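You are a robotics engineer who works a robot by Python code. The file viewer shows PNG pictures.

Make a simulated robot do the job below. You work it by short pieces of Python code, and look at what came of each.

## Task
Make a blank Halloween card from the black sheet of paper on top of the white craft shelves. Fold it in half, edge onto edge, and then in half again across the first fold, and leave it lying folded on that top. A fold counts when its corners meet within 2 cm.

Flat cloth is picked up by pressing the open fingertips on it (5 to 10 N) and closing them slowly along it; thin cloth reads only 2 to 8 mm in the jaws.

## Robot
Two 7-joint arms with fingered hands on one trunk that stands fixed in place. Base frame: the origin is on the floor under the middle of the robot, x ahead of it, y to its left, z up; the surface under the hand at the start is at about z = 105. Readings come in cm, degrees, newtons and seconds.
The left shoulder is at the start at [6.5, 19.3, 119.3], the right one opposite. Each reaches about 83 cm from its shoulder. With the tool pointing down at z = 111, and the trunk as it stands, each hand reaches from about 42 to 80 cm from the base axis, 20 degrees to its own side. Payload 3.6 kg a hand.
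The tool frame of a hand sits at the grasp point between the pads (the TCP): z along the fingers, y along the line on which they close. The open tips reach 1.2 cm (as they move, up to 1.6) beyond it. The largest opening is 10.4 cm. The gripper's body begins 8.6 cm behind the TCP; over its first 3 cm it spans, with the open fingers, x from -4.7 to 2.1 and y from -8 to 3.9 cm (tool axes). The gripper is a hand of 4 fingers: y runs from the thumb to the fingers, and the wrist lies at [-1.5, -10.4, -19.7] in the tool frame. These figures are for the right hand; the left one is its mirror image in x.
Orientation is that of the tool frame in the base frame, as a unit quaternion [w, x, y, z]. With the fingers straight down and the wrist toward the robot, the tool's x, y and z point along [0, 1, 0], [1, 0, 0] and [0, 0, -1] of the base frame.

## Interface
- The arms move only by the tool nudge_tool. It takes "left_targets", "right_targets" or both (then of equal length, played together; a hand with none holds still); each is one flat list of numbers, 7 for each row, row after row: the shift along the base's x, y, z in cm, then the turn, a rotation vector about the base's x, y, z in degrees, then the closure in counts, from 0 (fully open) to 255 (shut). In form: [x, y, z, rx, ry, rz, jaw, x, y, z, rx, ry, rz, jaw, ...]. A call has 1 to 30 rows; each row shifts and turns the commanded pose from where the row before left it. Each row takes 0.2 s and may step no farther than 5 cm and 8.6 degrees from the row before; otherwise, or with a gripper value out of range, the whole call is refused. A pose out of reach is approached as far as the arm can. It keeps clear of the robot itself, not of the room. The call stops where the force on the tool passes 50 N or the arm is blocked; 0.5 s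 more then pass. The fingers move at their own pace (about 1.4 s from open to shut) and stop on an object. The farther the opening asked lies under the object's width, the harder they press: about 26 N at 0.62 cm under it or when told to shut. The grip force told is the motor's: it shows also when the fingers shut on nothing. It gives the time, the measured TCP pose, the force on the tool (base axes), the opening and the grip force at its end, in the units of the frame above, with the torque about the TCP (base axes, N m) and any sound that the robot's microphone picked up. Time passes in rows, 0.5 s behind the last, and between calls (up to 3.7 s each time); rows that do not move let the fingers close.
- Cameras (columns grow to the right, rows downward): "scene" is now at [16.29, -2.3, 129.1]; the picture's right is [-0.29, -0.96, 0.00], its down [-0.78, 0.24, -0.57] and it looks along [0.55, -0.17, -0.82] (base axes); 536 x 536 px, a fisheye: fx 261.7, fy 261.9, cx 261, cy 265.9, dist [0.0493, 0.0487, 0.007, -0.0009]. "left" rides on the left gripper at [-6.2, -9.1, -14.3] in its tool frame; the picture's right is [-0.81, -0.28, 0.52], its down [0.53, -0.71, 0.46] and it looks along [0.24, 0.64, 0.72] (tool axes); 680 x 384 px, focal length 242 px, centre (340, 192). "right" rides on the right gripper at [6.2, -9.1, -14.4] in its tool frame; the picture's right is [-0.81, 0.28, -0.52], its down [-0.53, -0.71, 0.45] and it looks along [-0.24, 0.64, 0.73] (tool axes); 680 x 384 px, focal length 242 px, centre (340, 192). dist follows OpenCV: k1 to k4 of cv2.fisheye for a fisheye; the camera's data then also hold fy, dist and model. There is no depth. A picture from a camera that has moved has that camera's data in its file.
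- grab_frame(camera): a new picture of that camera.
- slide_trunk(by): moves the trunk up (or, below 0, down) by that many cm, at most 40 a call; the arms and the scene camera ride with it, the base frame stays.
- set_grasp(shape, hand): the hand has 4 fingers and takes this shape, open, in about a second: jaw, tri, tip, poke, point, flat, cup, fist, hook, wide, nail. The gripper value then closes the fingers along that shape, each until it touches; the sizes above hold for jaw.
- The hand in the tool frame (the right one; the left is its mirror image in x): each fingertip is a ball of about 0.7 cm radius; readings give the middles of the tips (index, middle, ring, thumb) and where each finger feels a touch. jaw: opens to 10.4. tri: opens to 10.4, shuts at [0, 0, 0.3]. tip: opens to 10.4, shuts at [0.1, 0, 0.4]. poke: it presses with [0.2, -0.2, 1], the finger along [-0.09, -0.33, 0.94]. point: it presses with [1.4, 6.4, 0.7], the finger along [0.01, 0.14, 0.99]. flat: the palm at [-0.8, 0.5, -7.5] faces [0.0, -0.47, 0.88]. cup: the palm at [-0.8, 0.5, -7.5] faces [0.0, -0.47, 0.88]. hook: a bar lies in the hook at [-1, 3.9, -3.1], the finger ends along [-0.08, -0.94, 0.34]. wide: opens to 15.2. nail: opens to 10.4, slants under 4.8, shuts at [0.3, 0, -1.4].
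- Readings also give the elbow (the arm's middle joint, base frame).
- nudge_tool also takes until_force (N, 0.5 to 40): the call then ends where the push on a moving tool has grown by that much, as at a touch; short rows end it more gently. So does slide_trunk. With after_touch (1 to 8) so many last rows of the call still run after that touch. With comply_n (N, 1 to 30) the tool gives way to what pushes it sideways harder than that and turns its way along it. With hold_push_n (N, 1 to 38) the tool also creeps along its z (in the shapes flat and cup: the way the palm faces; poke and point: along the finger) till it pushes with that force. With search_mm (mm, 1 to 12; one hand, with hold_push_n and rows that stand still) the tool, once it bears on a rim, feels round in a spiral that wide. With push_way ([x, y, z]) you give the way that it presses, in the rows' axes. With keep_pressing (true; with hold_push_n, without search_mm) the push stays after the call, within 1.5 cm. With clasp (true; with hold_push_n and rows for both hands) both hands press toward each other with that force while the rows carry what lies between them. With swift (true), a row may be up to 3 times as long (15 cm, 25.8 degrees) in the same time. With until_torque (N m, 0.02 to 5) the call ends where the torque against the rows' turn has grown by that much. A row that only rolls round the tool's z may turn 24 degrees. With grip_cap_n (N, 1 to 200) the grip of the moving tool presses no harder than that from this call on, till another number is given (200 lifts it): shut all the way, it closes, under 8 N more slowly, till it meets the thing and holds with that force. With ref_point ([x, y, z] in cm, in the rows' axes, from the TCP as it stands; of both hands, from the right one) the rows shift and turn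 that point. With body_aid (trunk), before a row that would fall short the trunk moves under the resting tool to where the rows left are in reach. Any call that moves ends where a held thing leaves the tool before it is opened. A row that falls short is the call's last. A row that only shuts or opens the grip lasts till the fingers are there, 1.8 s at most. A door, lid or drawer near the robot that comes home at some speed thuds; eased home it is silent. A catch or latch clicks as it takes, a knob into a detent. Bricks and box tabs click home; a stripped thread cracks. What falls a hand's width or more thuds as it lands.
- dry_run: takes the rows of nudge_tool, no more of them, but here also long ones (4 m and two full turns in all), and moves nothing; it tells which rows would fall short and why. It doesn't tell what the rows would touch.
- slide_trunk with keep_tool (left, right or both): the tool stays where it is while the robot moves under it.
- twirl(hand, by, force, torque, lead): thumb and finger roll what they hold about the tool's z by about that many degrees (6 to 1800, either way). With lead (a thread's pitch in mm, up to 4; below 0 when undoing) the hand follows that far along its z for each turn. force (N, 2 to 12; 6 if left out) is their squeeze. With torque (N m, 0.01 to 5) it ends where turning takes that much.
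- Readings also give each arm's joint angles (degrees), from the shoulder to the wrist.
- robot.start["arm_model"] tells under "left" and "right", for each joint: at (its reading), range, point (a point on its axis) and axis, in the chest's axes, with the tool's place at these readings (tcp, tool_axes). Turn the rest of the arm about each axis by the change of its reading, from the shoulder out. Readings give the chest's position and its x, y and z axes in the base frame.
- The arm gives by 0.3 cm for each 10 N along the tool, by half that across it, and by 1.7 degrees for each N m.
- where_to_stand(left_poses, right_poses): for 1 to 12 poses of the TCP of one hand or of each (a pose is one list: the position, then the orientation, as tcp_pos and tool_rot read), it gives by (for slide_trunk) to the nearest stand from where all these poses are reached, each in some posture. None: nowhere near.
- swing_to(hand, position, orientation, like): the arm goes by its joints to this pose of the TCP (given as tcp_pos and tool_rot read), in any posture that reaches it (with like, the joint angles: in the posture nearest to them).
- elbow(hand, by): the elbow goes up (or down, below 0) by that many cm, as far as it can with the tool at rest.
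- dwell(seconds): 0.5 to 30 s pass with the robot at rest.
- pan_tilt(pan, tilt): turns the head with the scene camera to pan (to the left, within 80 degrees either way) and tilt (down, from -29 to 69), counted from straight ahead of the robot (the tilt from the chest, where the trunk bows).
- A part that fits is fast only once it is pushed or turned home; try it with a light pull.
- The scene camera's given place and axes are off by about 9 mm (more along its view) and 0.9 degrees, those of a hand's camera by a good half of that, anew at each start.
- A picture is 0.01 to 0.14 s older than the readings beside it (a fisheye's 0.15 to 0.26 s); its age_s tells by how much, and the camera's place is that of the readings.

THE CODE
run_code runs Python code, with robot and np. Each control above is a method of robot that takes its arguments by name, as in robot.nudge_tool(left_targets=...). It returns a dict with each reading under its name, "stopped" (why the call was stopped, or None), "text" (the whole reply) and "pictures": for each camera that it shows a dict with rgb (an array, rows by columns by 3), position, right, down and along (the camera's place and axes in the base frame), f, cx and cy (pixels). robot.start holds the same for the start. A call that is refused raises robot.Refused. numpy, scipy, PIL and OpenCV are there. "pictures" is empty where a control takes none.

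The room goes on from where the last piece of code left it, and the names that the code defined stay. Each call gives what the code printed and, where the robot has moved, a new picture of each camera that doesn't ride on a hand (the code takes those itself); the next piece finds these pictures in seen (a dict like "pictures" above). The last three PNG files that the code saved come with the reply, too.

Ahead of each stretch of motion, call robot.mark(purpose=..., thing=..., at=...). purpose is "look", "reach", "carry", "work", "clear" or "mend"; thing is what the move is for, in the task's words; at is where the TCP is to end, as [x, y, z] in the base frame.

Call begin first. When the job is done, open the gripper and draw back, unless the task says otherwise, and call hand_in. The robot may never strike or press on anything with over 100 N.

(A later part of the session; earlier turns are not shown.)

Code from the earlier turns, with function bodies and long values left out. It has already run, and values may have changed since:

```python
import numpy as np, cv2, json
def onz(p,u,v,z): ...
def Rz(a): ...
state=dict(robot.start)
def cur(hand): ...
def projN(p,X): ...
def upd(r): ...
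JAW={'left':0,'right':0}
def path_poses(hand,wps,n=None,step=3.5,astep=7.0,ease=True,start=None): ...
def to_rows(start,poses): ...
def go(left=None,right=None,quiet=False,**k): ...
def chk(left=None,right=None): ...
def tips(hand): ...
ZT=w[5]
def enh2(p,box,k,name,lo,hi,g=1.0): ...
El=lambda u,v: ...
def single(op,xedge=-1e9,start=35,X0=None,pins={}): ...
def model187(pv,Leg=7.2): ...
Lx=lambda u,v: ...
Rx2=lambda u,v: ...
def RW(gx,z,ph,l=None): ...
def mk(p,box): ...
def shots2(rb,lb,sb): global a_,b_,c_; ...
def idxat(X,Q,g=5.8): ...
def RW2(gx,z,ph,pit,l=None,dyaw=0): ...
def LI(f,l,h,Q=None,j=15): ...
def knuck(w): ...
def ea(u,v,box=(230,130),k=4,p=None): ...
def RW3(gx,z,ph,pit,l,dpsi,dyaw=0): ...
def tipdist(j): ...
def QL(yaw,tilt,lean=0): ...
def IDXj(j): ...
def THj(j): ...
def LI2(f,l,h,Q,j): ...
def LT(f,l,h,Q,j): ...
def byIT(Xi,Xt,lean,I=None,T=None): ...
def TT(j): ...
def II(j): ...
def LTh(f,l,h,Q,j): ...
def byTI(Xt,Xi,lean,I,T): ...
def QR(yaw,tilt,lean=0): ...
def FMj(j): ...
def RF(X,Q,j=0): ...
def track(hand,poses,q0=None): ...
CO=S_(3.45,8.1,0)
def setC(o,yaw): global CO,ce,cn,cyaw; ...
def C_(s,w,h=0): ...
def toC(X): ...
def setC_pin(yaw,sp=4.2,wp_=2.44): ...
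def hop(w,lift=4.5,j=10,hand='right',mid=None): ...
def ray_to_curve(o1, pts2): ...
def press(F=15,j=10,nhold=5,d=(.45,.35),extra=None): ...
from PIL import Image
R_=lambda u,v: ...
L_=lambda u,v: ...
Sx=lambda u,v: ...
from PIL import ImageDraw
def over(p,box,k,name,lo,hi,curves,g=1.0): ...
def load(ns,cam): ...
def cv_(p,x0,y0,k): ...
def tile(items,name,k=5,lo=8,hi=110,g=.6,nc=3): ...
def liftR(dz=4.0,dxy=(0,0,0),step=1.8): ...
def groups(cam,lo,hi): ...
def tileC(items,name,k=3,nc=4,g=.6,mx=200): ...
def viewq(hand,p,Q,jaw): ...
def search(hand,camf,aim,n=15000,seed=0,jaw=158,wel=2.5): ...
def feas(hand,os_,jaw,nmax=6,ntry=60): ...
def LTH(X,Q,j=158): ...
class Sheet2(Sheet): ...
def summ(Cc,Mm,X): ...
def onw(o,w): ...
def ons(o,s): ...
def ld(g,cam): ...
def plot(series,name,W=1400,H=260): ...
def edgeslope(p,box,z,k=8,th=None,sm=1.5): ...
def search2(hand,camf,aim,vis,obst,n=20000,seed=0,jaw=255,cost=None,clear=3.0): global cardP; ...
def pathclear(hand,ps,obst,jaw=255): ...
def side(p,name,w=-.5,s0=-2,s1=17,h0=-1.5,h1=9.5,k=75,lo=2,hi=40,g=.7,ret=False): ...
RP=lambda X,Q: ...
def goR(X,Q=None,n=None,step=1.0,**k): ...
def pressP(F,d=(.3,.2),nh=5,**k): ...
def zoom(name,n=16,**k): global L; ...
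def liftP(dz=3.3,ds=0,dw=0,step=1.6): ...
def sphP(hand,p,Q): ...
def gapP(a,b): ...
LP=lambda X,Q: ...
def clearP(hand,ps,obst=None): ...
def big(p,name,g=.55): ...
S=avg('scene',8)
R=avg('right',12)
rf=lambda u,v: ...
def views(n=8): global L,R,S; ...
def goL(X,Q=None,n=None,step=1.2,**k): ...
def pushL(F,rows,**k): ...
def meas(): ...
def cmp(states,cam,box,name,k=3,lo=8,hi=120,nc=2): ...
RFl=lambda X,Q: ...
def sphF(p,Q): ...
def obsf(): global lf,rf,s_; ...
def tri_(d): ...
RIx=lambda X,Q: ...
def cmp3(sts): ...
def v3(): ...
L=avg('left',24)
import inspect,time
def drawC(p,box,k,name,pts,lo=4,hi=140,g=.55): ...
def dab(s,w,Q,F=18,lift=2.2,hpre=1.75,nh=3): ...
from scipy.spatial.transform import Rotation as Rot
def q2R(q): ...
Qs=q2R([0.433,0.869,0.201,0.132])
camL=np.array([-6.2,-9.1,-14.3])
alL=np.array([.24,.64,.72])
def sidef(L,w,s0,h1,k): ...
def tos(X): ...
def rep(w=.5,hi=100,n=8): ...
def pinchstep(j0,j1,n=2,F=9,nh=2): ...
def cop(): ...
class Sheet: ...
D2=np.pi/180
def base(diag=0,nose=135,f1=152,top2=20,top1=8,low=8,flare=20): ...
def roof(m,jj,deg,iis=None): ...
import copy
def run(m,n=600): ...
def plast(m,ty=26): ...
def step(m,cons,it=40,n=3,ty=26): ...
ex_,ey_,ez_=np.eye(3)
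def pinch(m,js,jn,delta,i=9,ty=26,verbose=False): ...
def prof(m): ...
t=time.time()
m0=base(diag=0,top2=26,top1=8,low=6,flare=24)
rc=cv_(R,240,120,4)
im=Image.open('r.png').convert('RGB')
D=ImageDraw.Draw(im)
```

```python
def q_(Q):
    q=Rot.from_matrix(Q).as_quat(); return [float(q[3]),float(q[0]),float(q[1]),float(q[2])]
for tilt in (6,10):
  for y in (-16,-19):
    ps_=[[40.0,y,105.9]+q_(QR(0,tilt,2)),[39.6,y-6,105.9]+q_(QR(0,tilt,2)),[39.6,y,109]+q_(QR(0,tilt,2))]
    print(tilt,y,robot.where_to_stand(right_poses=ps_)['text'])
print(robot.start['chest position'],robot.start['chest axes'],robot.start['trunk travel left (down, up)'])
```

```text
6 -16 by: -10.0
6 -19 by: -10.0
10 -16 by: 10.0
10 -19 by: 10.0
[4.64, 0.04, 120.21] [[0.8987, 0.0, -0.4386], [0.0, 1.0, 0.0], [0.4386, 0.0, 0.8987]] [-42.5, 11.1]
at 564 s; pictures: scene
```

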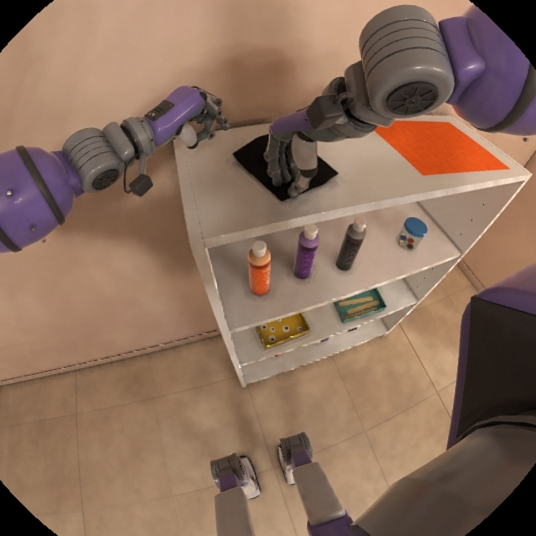

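```python
p,Qc=cur('right')
Qe=Rz(-11.5)@Qc
wps=[(np.array([43.6,-22,p[2]]),Rz(-5)@Qc,190),(np.array([41.3,-28.4,p[2]]),Qe,190)]
st,ps=path_poses('right',wps,step=1.4); rowsS=to_rows(st,ps); print(len(rowsS))
for q,e in track('right',[(x[0],x[1]) for x in ps]+[(np.array([40.2,-34.5,106]),QR(3,12,2)),(np.array([39.3,-34.5,105.8]),QR(3,15,2)),(np.array([40.2,-28.5,106]),QR(3,12,2)),(np.array([39.3,-28.5,105.8]),QR(3,15,2))])[::1]: print(q,e)
print(chk(right=rowsS))
# the orange sheet's left edge
big(S,'s.png'); print([onz(S,u,v,ZT).round(1) for u,v in ((364,121),(422,175))])
```

```text
13
[-17. 119.  51. 135.  73. -55.  66.] 0.0
[-17. 118.  51. 135.  74. -56.  64.] 0.0
[-16. 115.  50. 135.  74. -57.  63.] 0.0
[-15. 113.  50. 135.  74. -58.  62.] 0.0
[-14. 111.  49. 135.  74. -59.  60.] 0.0
[-13. 108.  48. 136.  74. -60.  58.] 0.0
[-12. 105.  48. 136.  74. -61.  56.] 0.0
[-11. 102.  48. 136.  74. -63.  55.] 0.0
[-11. 100.  48. 136.  74. -65.  53.] 0.0
[-10.  97.  48. 137.  74. -67.  52.] 0.0
[ -9.  95.  48. 137.  74. -68.  51.] 0.0
[ -9.  92.  49. 137.  74. -70.  50.] 0.0
[ -8.  91.  49. 137.  74. -71.  49.] 0.0
[-11.  69.  57. 138.  69. -70.  30.] 0.0
[-11.  64.  58. 141.  68. -69.  28.] 0.0
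[ -9.  79.  51. 144.  65. -69.  47.] 0.63
[ -5.  74.  47. 144.  66. -70.  42.] 1.74
every row is in reach
right fingertips at the last pose, as now bent (base frame): [[43.0, -27.8, 105.4], [43.3, -29.5, 105.3], [43.1, -31.1, 105.6], [39.9, -28.5, 105.4]]
[array([ 65.7, -43.8, 104.8]), array([ 43.3, -42.2, 104.8])]
at 564 s; pictures: scene, s.png
```

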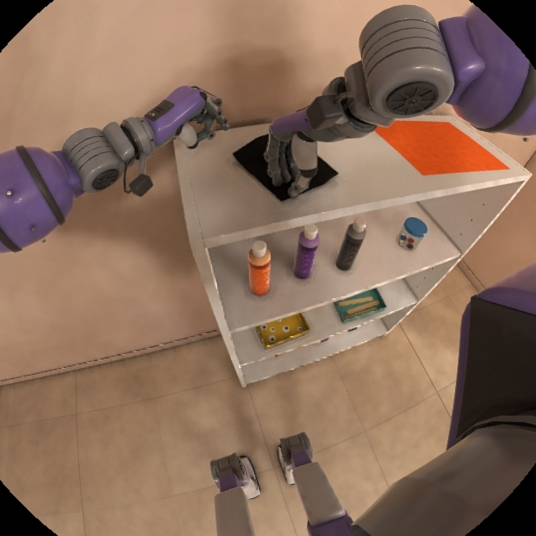

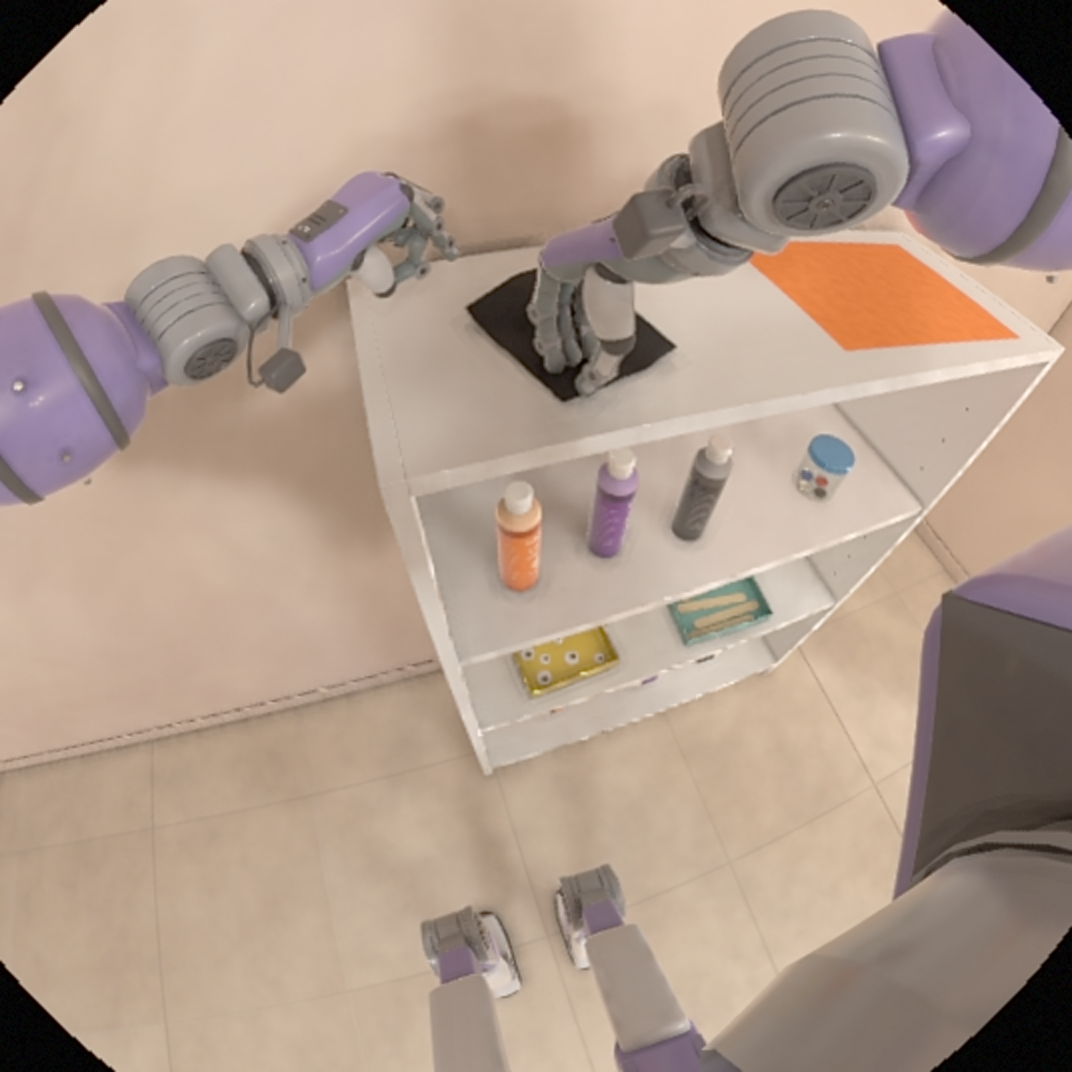

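```python
for yaw in (14,20,26):
    for y in (-20,-23,-26,-29):
        o=track('right',[(np.array([42.5,y,106.3]),QR(yaw,4,3)),(np.array([40.6,y,105.7]),QR(yaw,11,3)),(np.array([39.5,y,105.7]),QR(yaw,11,3))])
        print(yaw,y,o[-1])
```

```text
14 -20 (array([  2., 100.,  33., 144.,  70., -54.,  56.]), np.float64(1.94))
14 -23 (array([ -6.,  87.,  45., 144.,  71., -61.,  45.]), np.float64(1.19))
14 -26 (array([-14.,  80.,  54., 144.,  72., -63.,  37.]), np.float64(0.23))
14 -29 (array([-16.,  75.,  58., 141.,  75., -64.,  29.]), np.float64(0.0))
20 -20 (array([ -6.,  94.,  42., 144.,  72., -54.,  46.]), np.float64(1.21))
20 -23 (array([-13.,  85.,  51., 144.,  74., -58.,  37.]), np.float64(0.39))
20 -26 (array([-15.,  79.,  55., 142.,  77., -60.,  28.]), np.float64(0.0))
20 -29 (array([-16.,  74.,  58., 138.,  82., -62.,  19.]), np.float64(0.0))
26 -20 (array([-13.,  91.,  49., 144.,  75., -53.,  37.]), np.float64(0.4))
26 -23 (array([-15.,  84.,  53., 143.,  79., -56.,  28.]), np.float64(0.0))
26 -26 (array([-16.,  78.,  56., 139.,  84., -58.,  18.]), np.float64(0.0))
26 -29 (array([-16.,  74.,  58., 135.,  88., -61.,   9.]), np.float64(0.0))
at 564 s; pictures: none, as the robot has not moved
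```

```python
p,Qc=cur('right'); Qe=Rz(-12.5)@Qc
tg=np.array([41.5,-20.5,p[2]])
st,ps=path_poses('right',[(tg,Qe,190)],step=1.0); rowsS=to_rows(st,ps)
print([ (q[3],e) for q,e in track('right',[(x[0],x[1]) for x in ps])][-1], chk(right=rowsS)[:60])
robot.mark(purpose='carry',thing='folded black card',at=list(tg))
r=go(right=rowsS,hold_push_n=8,push_way=[0,0,-1],keep_pressing=True,quiet=True)
print(r['time'],r['stopped'],state['right_contact_force'],cur('right')[0],tips('right').round(2))
views(6); enh2(S,(228,110,390,230),7,'s.png',8,120,.6); big(R,'r.png')
```

```text
(np.float64(142.0), np.float64(0.0)) every row is in reach
right fingertips at the last pose, as 
566.7 None [0.7, 1.4, 8.7] [ 41.45 -20.45 106.26] [[ 43.37 -19.82 106.  ]
 [ 43.46 -21.45 105.98]
 [ 43.05 -23.03 106.17]
 [ 39.85 -20.42 106.08]]
at 567 s; pictures: scene, l.png, s.png, r.png
```

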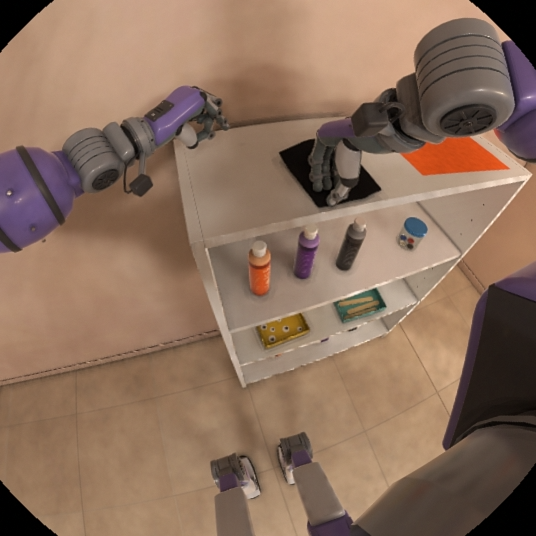

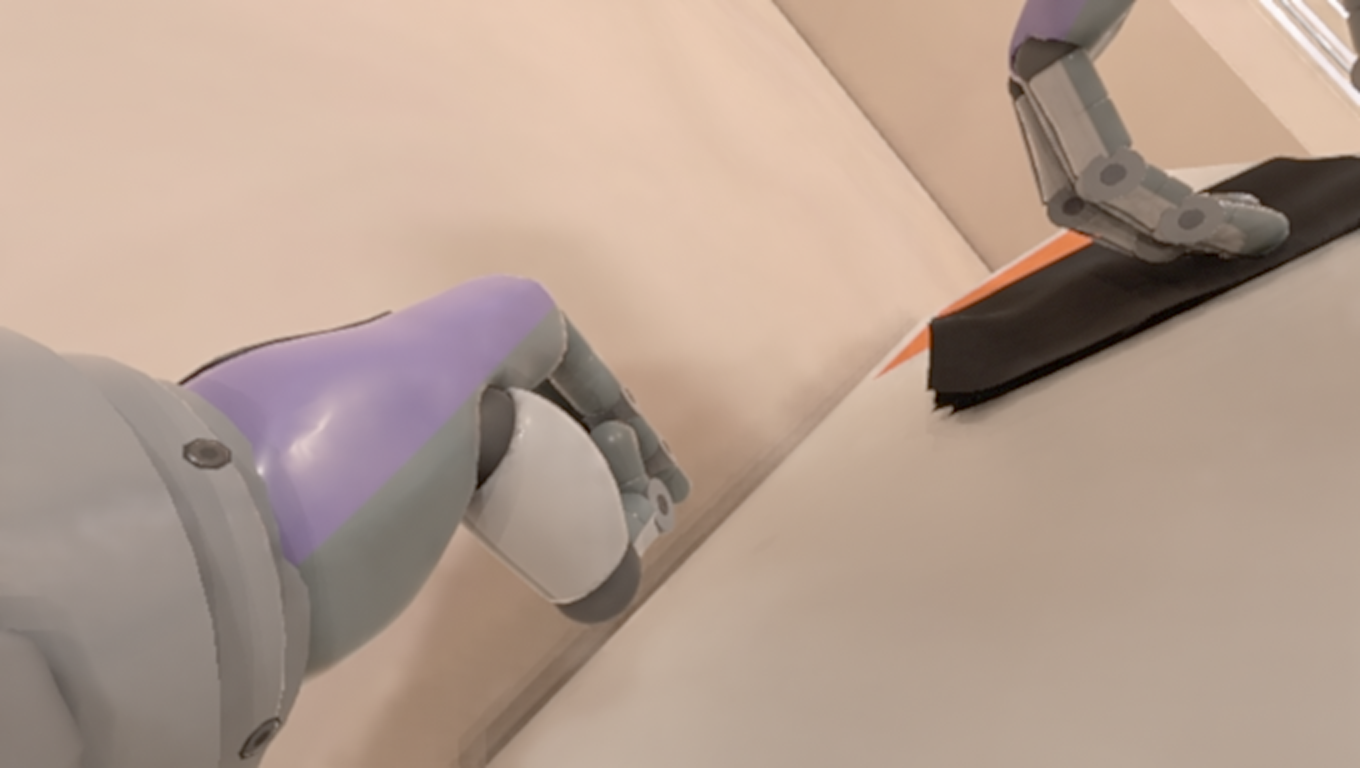

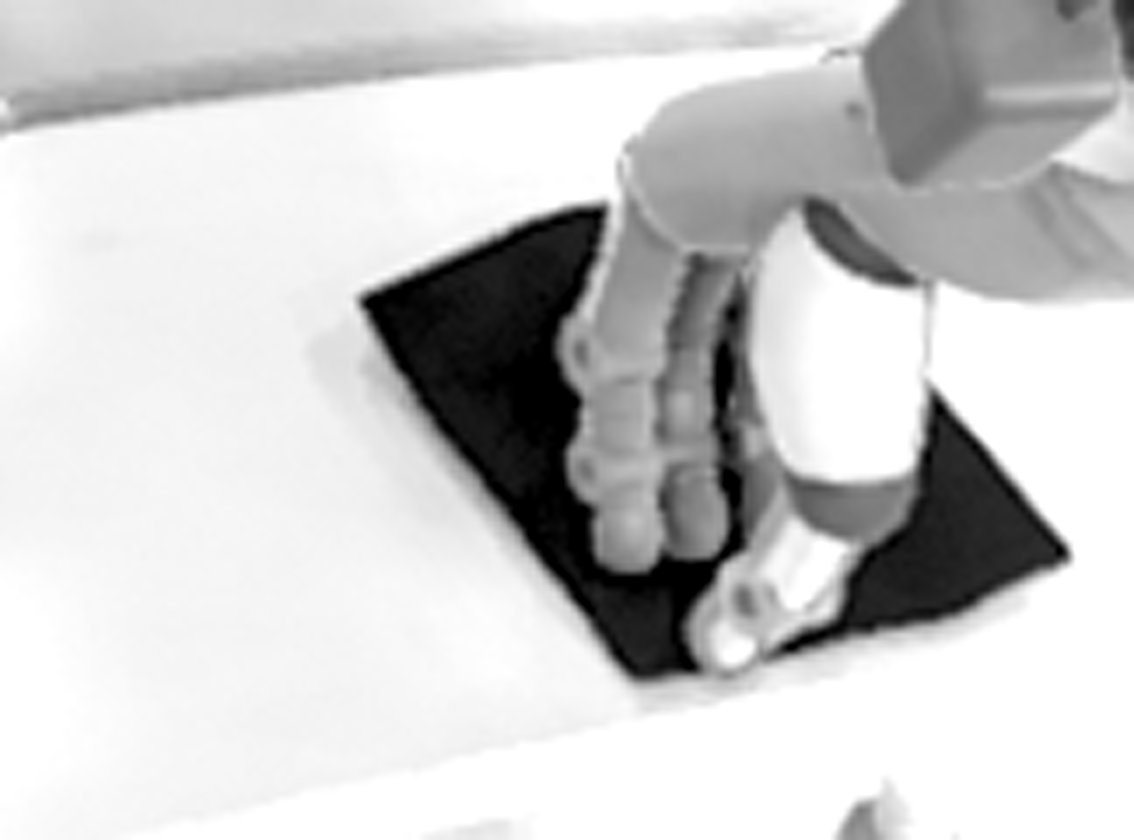

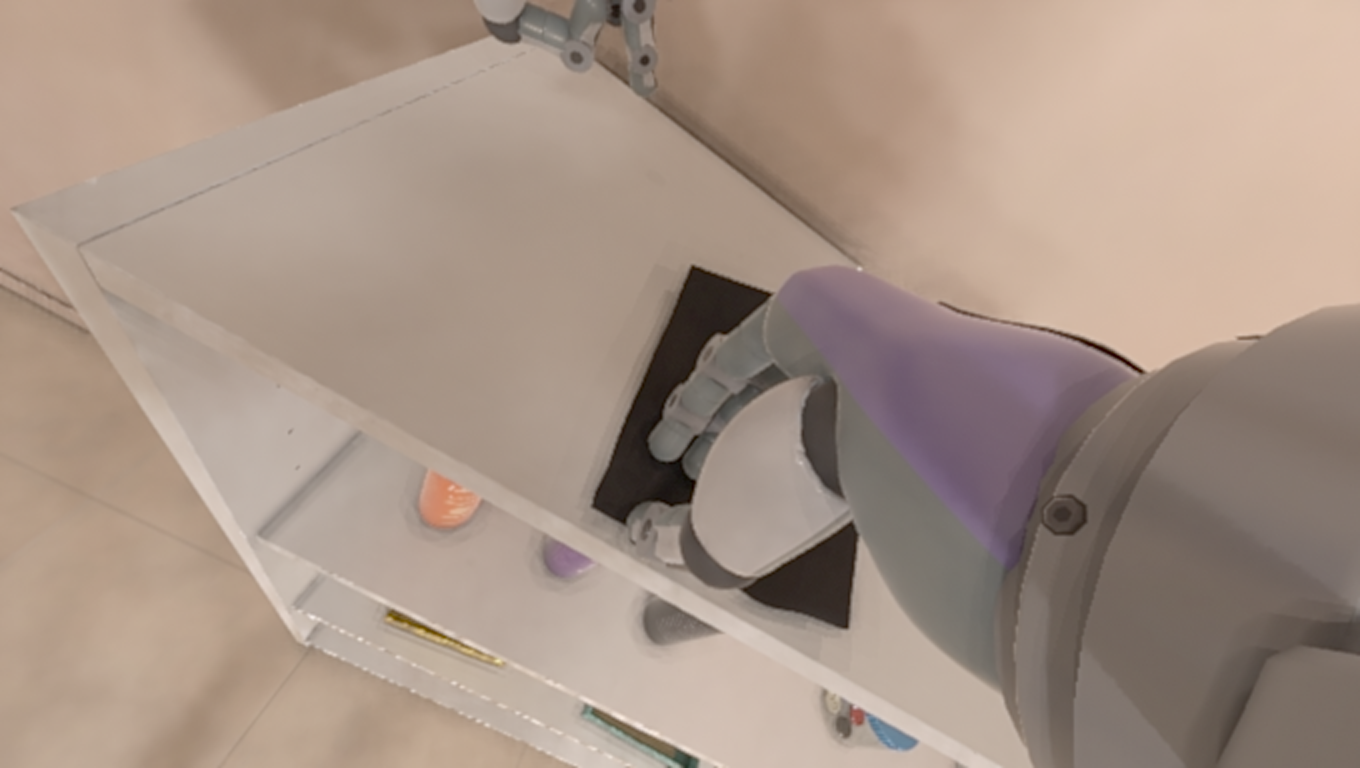

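```python
obsf()
nl=onz(*rf(593,506),ZT+.3); c4=onz(*rf(693,266),ZT+1.4); nr=onz(*rf(848,628),ZT+1.5); print(nl,c4,nr)
yaw=np.degrees(np.arctan2(nr[0]-nl[0],nl[1]-nr[1])); print(yaw,np.degrees(np.arctan2(c4[1]-nl[1],c4[0]-nl[0])))
yaw=2.0; e=np.array([np.cos(yaw*D2),np.sin(yaw*D2),0]); setC(np.r_[nl[:2],ZT]+e*13.6,yaw); print(CO)
rt=np.array([-.81,-.28,.52]); dn=np.array([.53,-.71,.46])
def seeL(p,Q,pts):
    d=(np.array(pts)-(p+Q@camL))@Q; return np.stack([340+242*(d@rt)/(d@alL),192+242*(d@dn)/(d@alL)],1).round()
cardAll=np.array([C_(s,w,h) for s in np.arange(0,13.6,1) for w in np.arange(-.4,11.6,1) for h in np.arange(0,min(5.0,4.2-(s-3)*.1,1.3+(13.4-s)*.5),.6)])
for dy in (-8,-13,-18):
  for tgt in (C_(-2,-3,4.8),C_(-1,-4,4.8)):
    Q=Rz(dy)@Qs
    print(dy,toC(tgt),toC(tgt+Q@camL),seeL(tgt,Q,[C_(0,0,0),C_(14,0,0),C_(16,2,0),C_(16,8,0)]).tolist(),clearP('left',[(tgt,Q,0)]),track('left',[(tgt,Q)]))
```

```text
[ 39.89 -18.39 105.07] [ 53.75 -17.38 106.17] [ 40.17 -29.16 106.27]
1.4581863757367697 4.159260399587857
[ 53.49 -17.92 104.77]
-8 [-2.  -3.   4.8] [  9.09 -17.22   5.57] [[410.0, 265.0], [652.0, 152.0], [681.0, 124.0], [621.0, 125.0]] [(2.1, 2.8)] [(array([ 109.,   28.,  -92.,   95., -131.,   -7., -148.]), np.float64(0.0))]
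-8 [-1.  -4.   4.8] [ 10.09 -18.22   5.57] [[403.0, 263.0], [616.0, 162.0], [643.0, 136.0], [598.0, 134.0]] [(2.4, 2.8)] [(array([ 108.,   31.,  -90.,   98., -132.,   -5., -149.]), np.float64(0.0))]
-13 [-2.  -3.   4.8] [  7.81 -18.13   5.57] [[408.0, 265.0], [628.0, 153.0], [649.0, 130.0], [595.0, 134.0]] [(2.0, 2.8)] [(array([ 116.,   27., -102.,   90., -135.,  -18., -139.]), np.float64(0.0))]
-13 [-1.  -4.   4.8] [  8.81 -19.13   5.57] [[400.0, 265.0], [596.0, 164.0], [617.0, 142.0], [575.0, 142.0]] [(2.4, 2.9)] [(array([ 116.,   29., -101.,   93., -134.,  -16., -141.]), np.float64(0.0))]
-18 [-2.  -3.   4.8] [  6.45 -18.93   5.57] [[405.0, 265.0], [606.0, 156.0], [622.0, 137.0], [572.0, 143.0]] [(2.0, 2.9)] [(array([ 120.,   24., -108.,   84., -139.,  -27., -131.]), np.float64(0.0))]
-18 [-1.  -4.   4.8] [  7.45 -19.93   5.57] [[397.0, 266.0], [578.0, 166.0], [594.0, 148.0], [554.0, 150.0]] [(2.4, 3.1)] [(array([ 120.,   27., -107.,   88., -139.,  -25., -133.]), np.float64(0.0))]
at 567 s; pictures: none, as the robot has not moved
```

```python
pr,Qr=cur('right'); Fz=state['right_contact_force'][2]
tR=C_(12.0,7.9,5.2); tL=C_(-1,-3.5,4.8); QsL=Rz(-8)@Qs
st2,ps2=path_poses('right',[(pr+[0,0,3.2],Qr,190),(C_(12,4,5.4),QR(2,2,2),175),(tR,QR(2,3,2),160)],step=1.5); n=len(ps2)
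st,ps=path_poses('left',[(tL,QsL,0)],n=n)
rowsR=to_rows((pr-[0,0,.03*Fz],Qr),ps2); rowsL=to_rows(st,ps)
print(n,clearP('left',ps)[::3],chk(left=rowsL,right=rowsR)[:80])
robot.mark(purpose='reach',thing='spine of the folded black card',at=list(tR))
r=go(left=rowsL,right=rowsR,quiet=True); print(r['time'],r['stopped'])
r=upd(robot.slide_trunk(by=10,keep_tool='both')); print(r['text'])
views(8); enh2(S,(228,130,400,260),6,'s.png',8,120,.6); big(R,'r.png'); side(L,'l.png',w=0,s0=-2,s1=17,h0=-1.5,h1=7.5,k=65,hi=100,g=.55)
```

```text
9 [(8.9, 3.4), (6.1, 3.0), (3.2, 2.8)] every row is in reach
left fingertips at the last pose, as now bent (base frame)
567.7 stopped in row 3 (right hand): the held thing left the tool; the commanded pose is now the measured one
time: 570.0
left_tcp_pos: [59.61, -10.1, 109.37]
left_tool_rot: [0.432, 0.872, 0.192, 0.126]
left_contact_force: [0.2, -0.2, -1.0]
left_ft_torque: [-0.02, 0.02, 0.0]
left_finger_gap: 0.0
left_grip_force: 0.0
left_shape: poke
left_fingertips: [[-0.2, 0.08, 0.29], [0.83, -0.29, -4.66], [2.46, -0.65, -5.53], [-0.59, -0.36, -4.04]]
left_joint angles: [87.3, 21.7, -102.1, 67.0, -134.6, -26.0, -146.0]
left_elbow: [30.73, 28.17, 122.96]
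right_tcp_pos: [41.41, -20.53, 107.4]
right_tool_rot: [-0.011, 0.696, 0.717, 0.019]
right_contact_force: [-0.8, -0.4, -0.8]
right_ft_torque: [-0.03, -0.02, -0.02]
right_finger_gap: 2.68
right_grip_force: 0.1
right_shape: jaw
right_fingertips: [[0.62, 2.04, 0.38], [-1.06, 2.05, 0.35], [-2.72, 2.04, -0.06], [0.14, -2.17, 0.31]]
right_joint angles: [-41.7, 120.6, 37.8, 132.1, 50.1, -51.1, 86.0]
right_elbow: [16.18, -45.24, 139.01]
trunk travel left (down, up): [-52.4, 1.2]
chest position: [-0.48, -0.01, 130.6]
chest axes: [[0.9846, 0.0, -0.1747], [0.0, 1.0, 0.0], [0.1747, 0.0, 0.9846]]
head pan, tilt: [-16.8, 54.9]
at 570 s; pictures: scene, s.png, r.png, l.png
```

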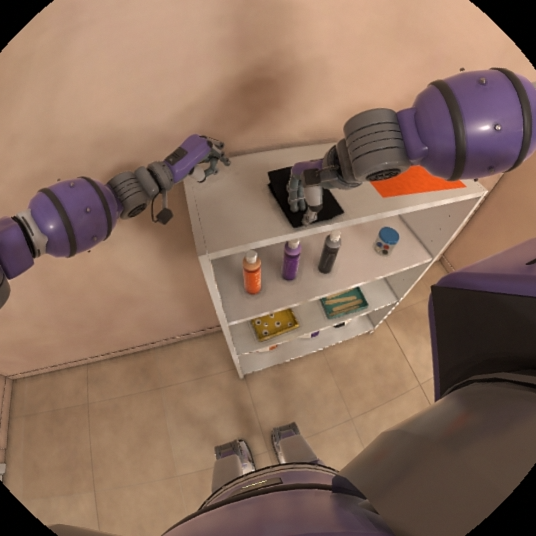

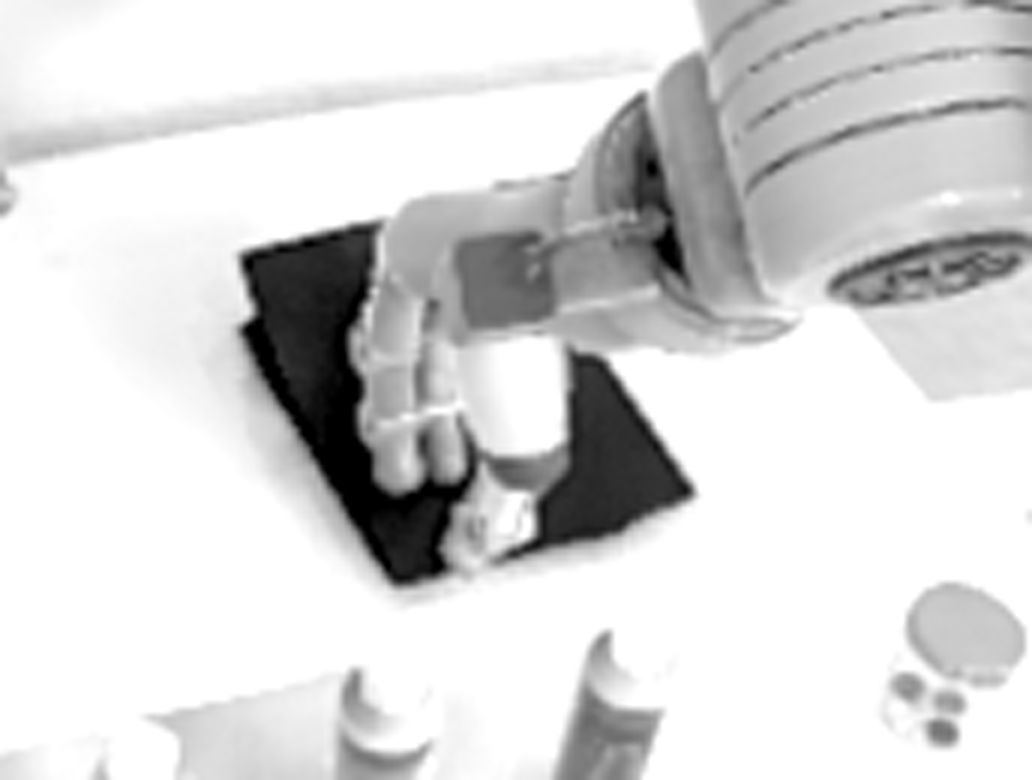

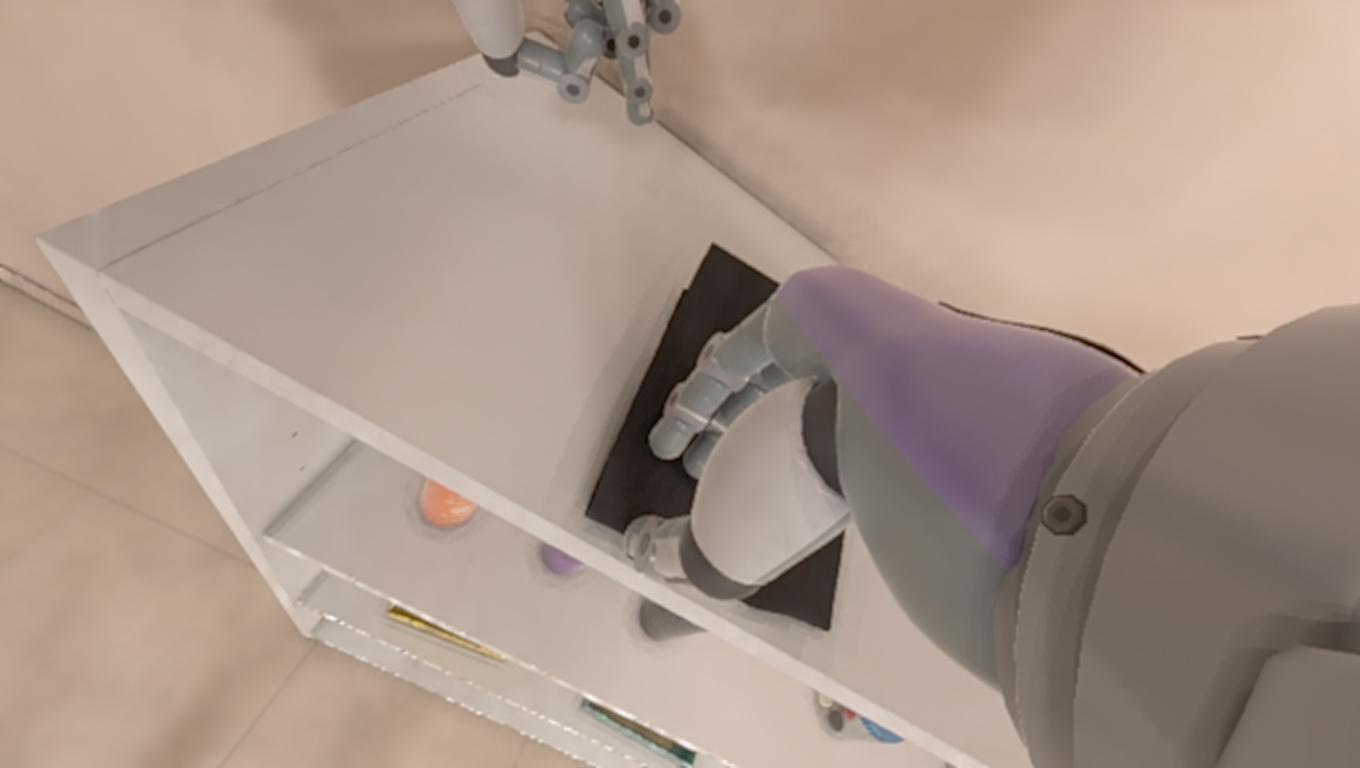

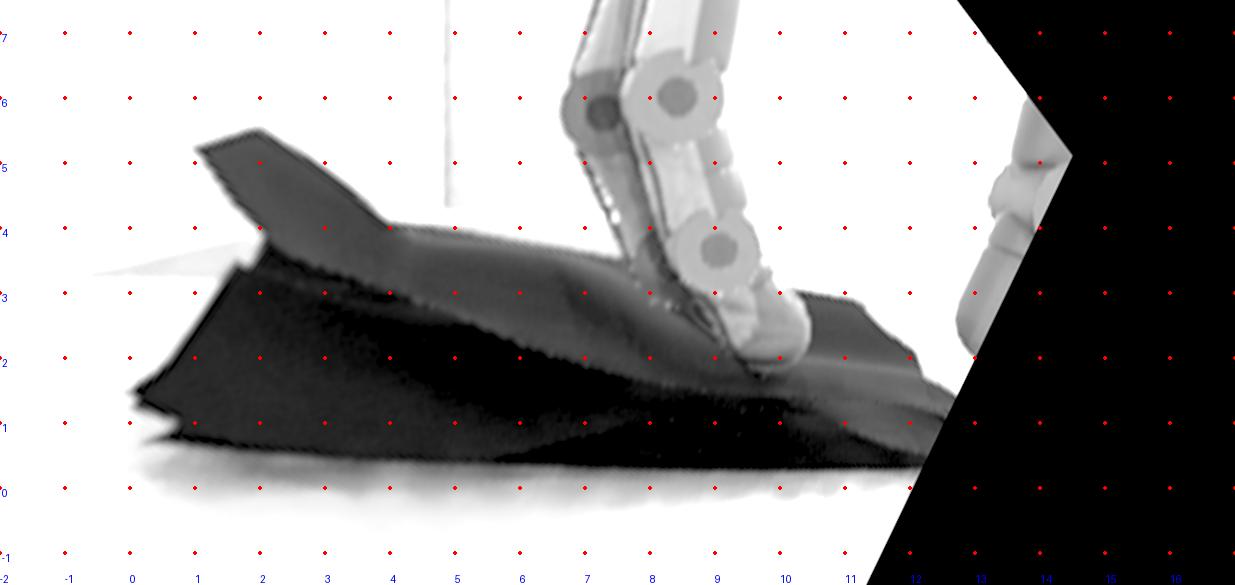

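```python
pr,Qr=cur('right'); JAW['right']=190
st2,ps2=path_poses('right',[(pr+[0,0,2.2],Qr,185),(C_(12,4,5.6),QR(2,5,2),172),(tR,QR(2,11,2),160)],step=1.5); n=len(ps2)
st,ps=path_poses('left',[(tL,QsL,0)],n=n)
rowsR=to_rows(st2,ps2); rowsL=to_rows(st,ps)
print(n,chk(left=rowsL,right=rowsR)[:80])
r=go(left=rowsL,right=rowsR,quiet=True); print(r['time'],r['stopped'],state['right_joint angles'],state['left_joint angles'],state['right_finger_gap'],[toC(t).tolist() for t in tips('right')])
views(8); enh2(S,(228,130,400,260),6,'s.png',8,120,.6); big(R,'r.png'); side(L,'l.png',w=0,s0=-2,s1=17,h0=-1.5,h1=7.5,k=65,hi=100,g=.55)
```

```text
8 every row is in reach
left fingertips at the last pose, as now bent (base frame)
571.9 None [-32.4, 102.3, 31.7, 135.4, 41.2, -50.2, 74.8] [86.5, 21.1, -101.1, 74.8, -135.2, -23.7, -148.4] 3.95 [[9.3, 7.34, 5.38], [9.16, 9.1, 5.34], [9.22, 10.68, 5.65], [14.51, 8.03, 4.43]]
at 572 s; pictures: scene, s.png, r.png, l.png
```

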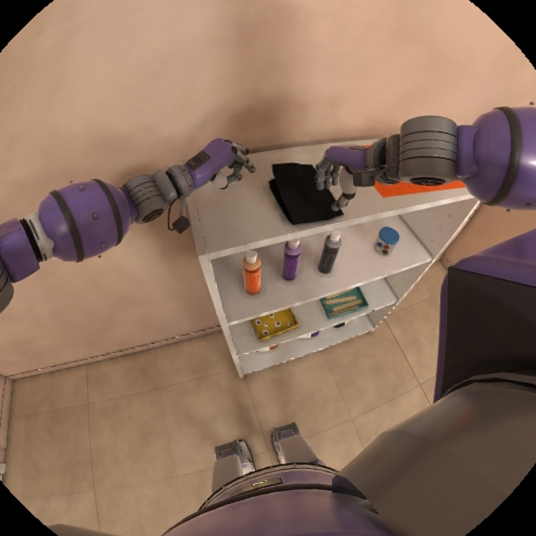

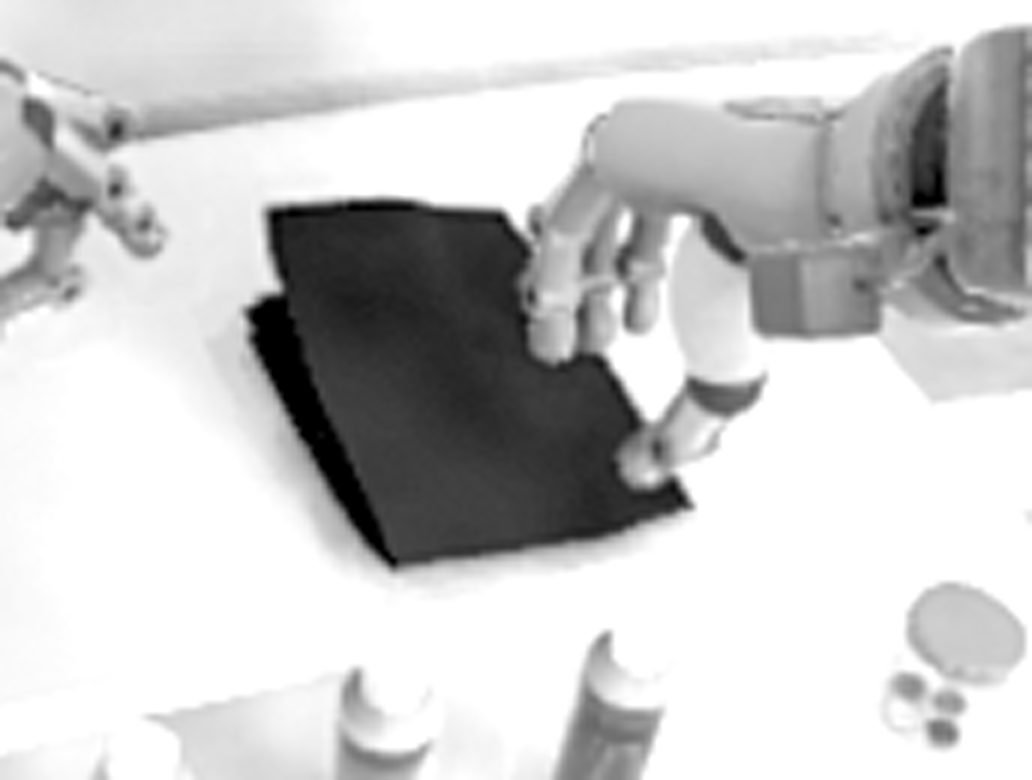

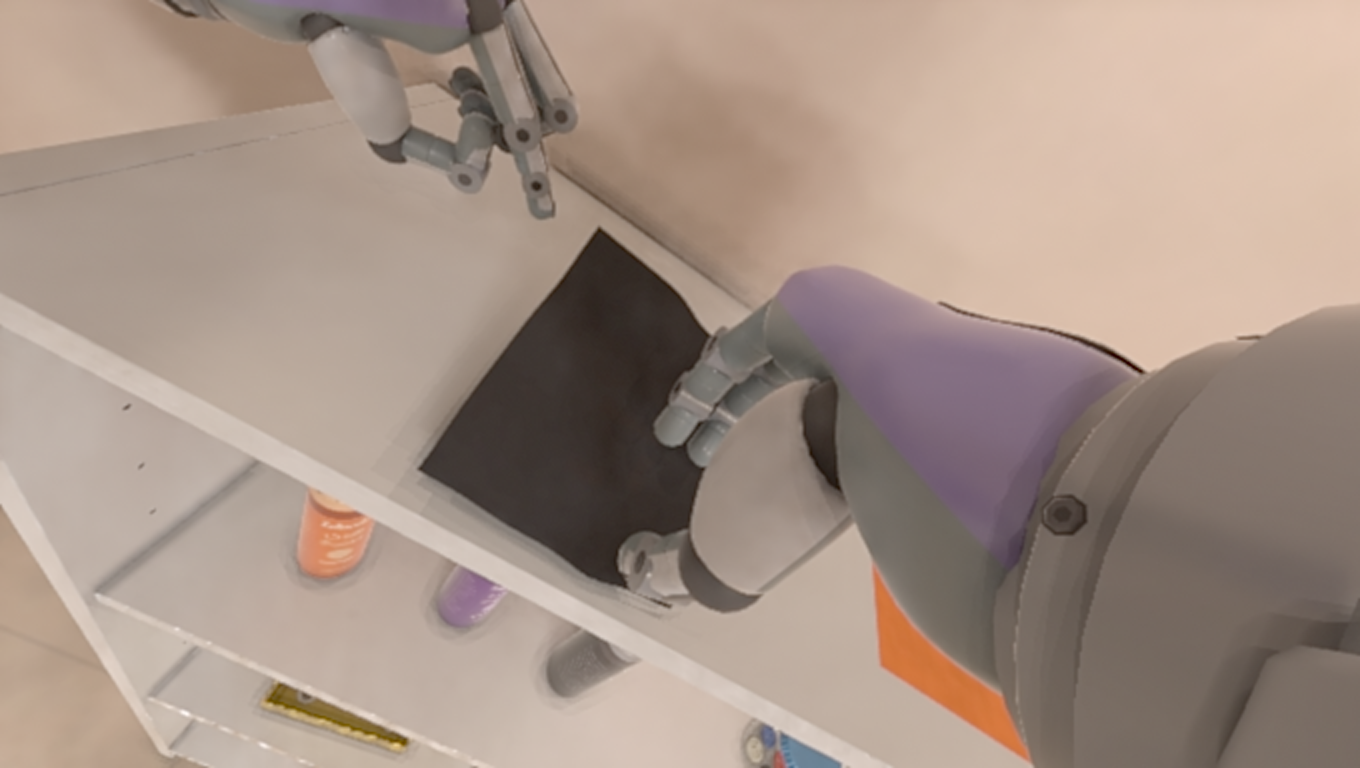

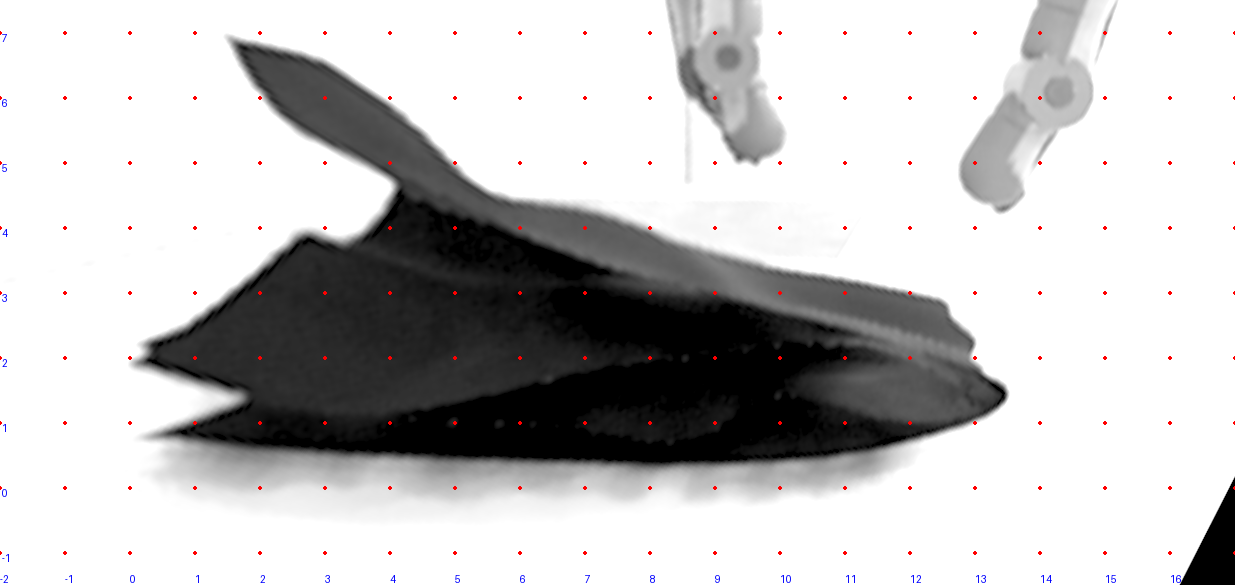

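```python
obsf(); sc=cv_(S,228,130,6); lf=sidef(L,0,-2,7.5,65)
tri_({'c4':(sc(265,208),lf(226,36),rf(599,227)),'c3':(sc(258,297),lf(140,345)),'c2':(sc(244,312),lf(131,364)),'c1':(sc(247,335),lf(138,438)),'nl':(sc(394,570),lf(1007,395),rf(418,468)),
 'rt':(sc(503,209),lf(400,190)),'rt_b':(sc(503,209),lf(345,245)),'nr':(sc(696,507),lf(945,302)),'kink':(sc(400,200),lf(325,62),rf(682,297))})
for uv in ((500,520),(560,555),(600,581)): print([toC(onz(*rf(*uv),ZT+h)) for h in (.4,.9)], onz(*rf(*uv),ZT+.5))
side(L,'l.png',w=0,s0=6,s1=15,h0=-.5,h1=5,k=130,hi=70,g=.6)
```

```text
c4 [ 52.09 -18.21 111.67] [1.4  0.24 6.9 ] [0.08, 0.07, 0.03]
c3 [ 53.71 -18.6  106.77] [-0.2   0.69  2.  ] [0.07, 0.07]
c2 [ 53.34 -17.91 106.58] [ 0.14 -0.02  1.81] [0.14, 0.14]
c1 [ 53.38 -18.08 105.42] [0.11 0.16 0.65] [0.1, 0.1]
nl [ 39.88 -18.32 106.09] [13.61 -0.07  1.31] [0.11, 0.17, 0.08]
rt [ 53.75 -28.31 108.65] [ 0.1  10.39  3.88] [0.11, 0.11]
rt_b [ 55.69 -29.47 107.2 ] [-1.8  11.62  2.43] [0.16, 0.16]
nr [ 40.25 -29.54 105.59] [13.63 11.15  0.82] [0.17, 0.17]
kink [ 52.72 -23.39 111.03] [0.96 5.44 6.26] [0.37, 0.59, 0.27]
[array([13.54,  3.41,  0.4 ]), array([13.82,  3.38,  0.9 ])] [ 40.01 -21.79 105.27]
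[array([13.72,  6.11,  0.4 ]), array([14. ,  6. ,  0.9])] [ 39.93 -24.48 105.27]
[array([13.95,  8.02,  0.4 ]), array([14.22,  7.86,  0.9 ])] [ 39.77 -26.39 105.27]
at 572 s; pictures: l.png
```

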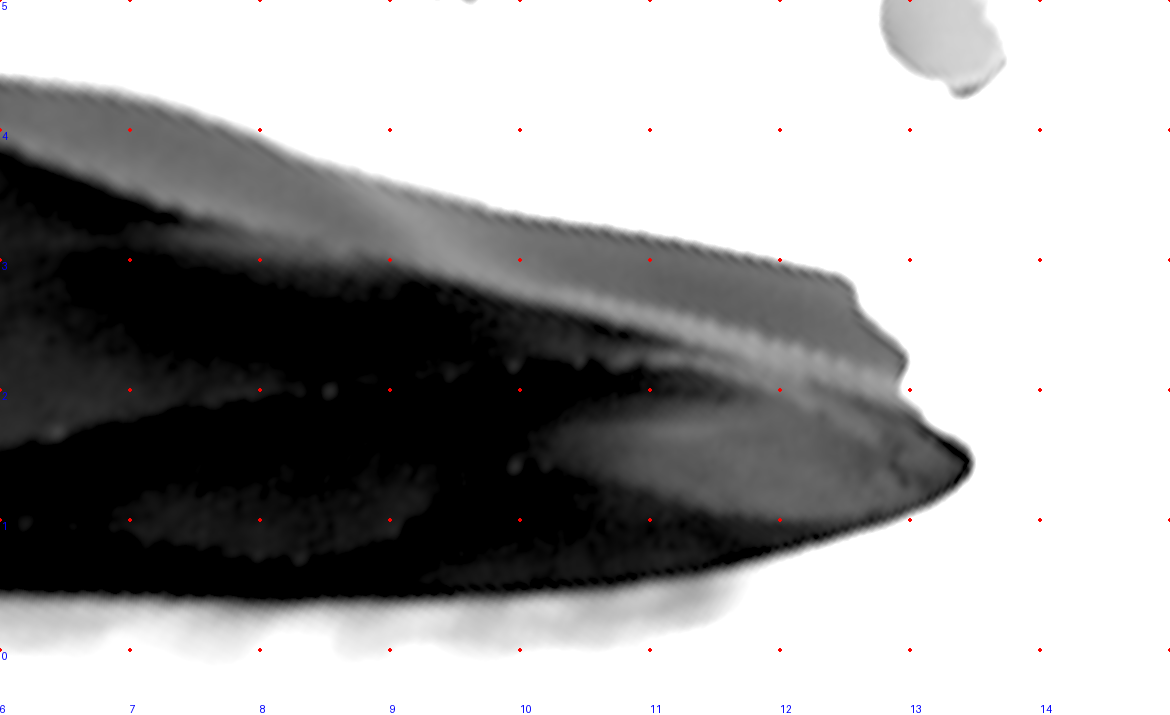

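```python
Qe=QR(2,11,2)
robot.mark(purpose='work',thing='spine of the folded black card',at=list(C_(12.85,7.9,1.05)))
st,ps=path_poses('right',[(C_(12.85,7.9,4.2),Qe,138),(C_(12.85,7.9,1.55),Qe,138)],n=6)
r=go(right=to_rows(st,ps),quiet=True); print(r['stopped'],state['right_contact_force'],tips('right').round(2)[[0,3]])
r=go(right=[[0,0,-x,0,0,0,138] for x in (.25,.2,0,0,0)],hold_push_n=6,push_way=[0,0,-1],keep_pressing=True,quiet=True)
def rep(w=0,hi=100,n=8):
    print(state['time'],state['stopped'],'gap',state['right_finger_gap'],state['right_contact_force'],'cop',cop() if state['right_contact_force'][2]>2 else '',[l for l in state['text'].split('\n') if 'touch' in l],[toC(t).tolist() for t in tips('right')])
    views(n); enh2(S,(250,150,370,240),9,'s.png',8,120,.6); enh2(R,(200,120,440,360),4,'r.png',4,160,.55); side(L,'l.png',w=w,s0=-1,s1=17,h0=-1.5,h1=7.5,k=70,hi=hi,g=.55)
rep()
```

```text
None [-0.2, -0.3, -0.4] [[ 44.16 -25.63 106.4 ]
 [ 38.11 -26.46 105.31]]
574.9 None gap 4.66 [-1.5, -0.4, 8.1] cop [ 9.32  8.98 -0.2 ] [] [[9.44, 7.31, 1.1], [9.46, 9.1, 1.16], [9.56, 10.68, 1.39], [15.49, 7.95, -0.04]]
at 575 s; pictures: scene, s.png, r.png, l.png
```

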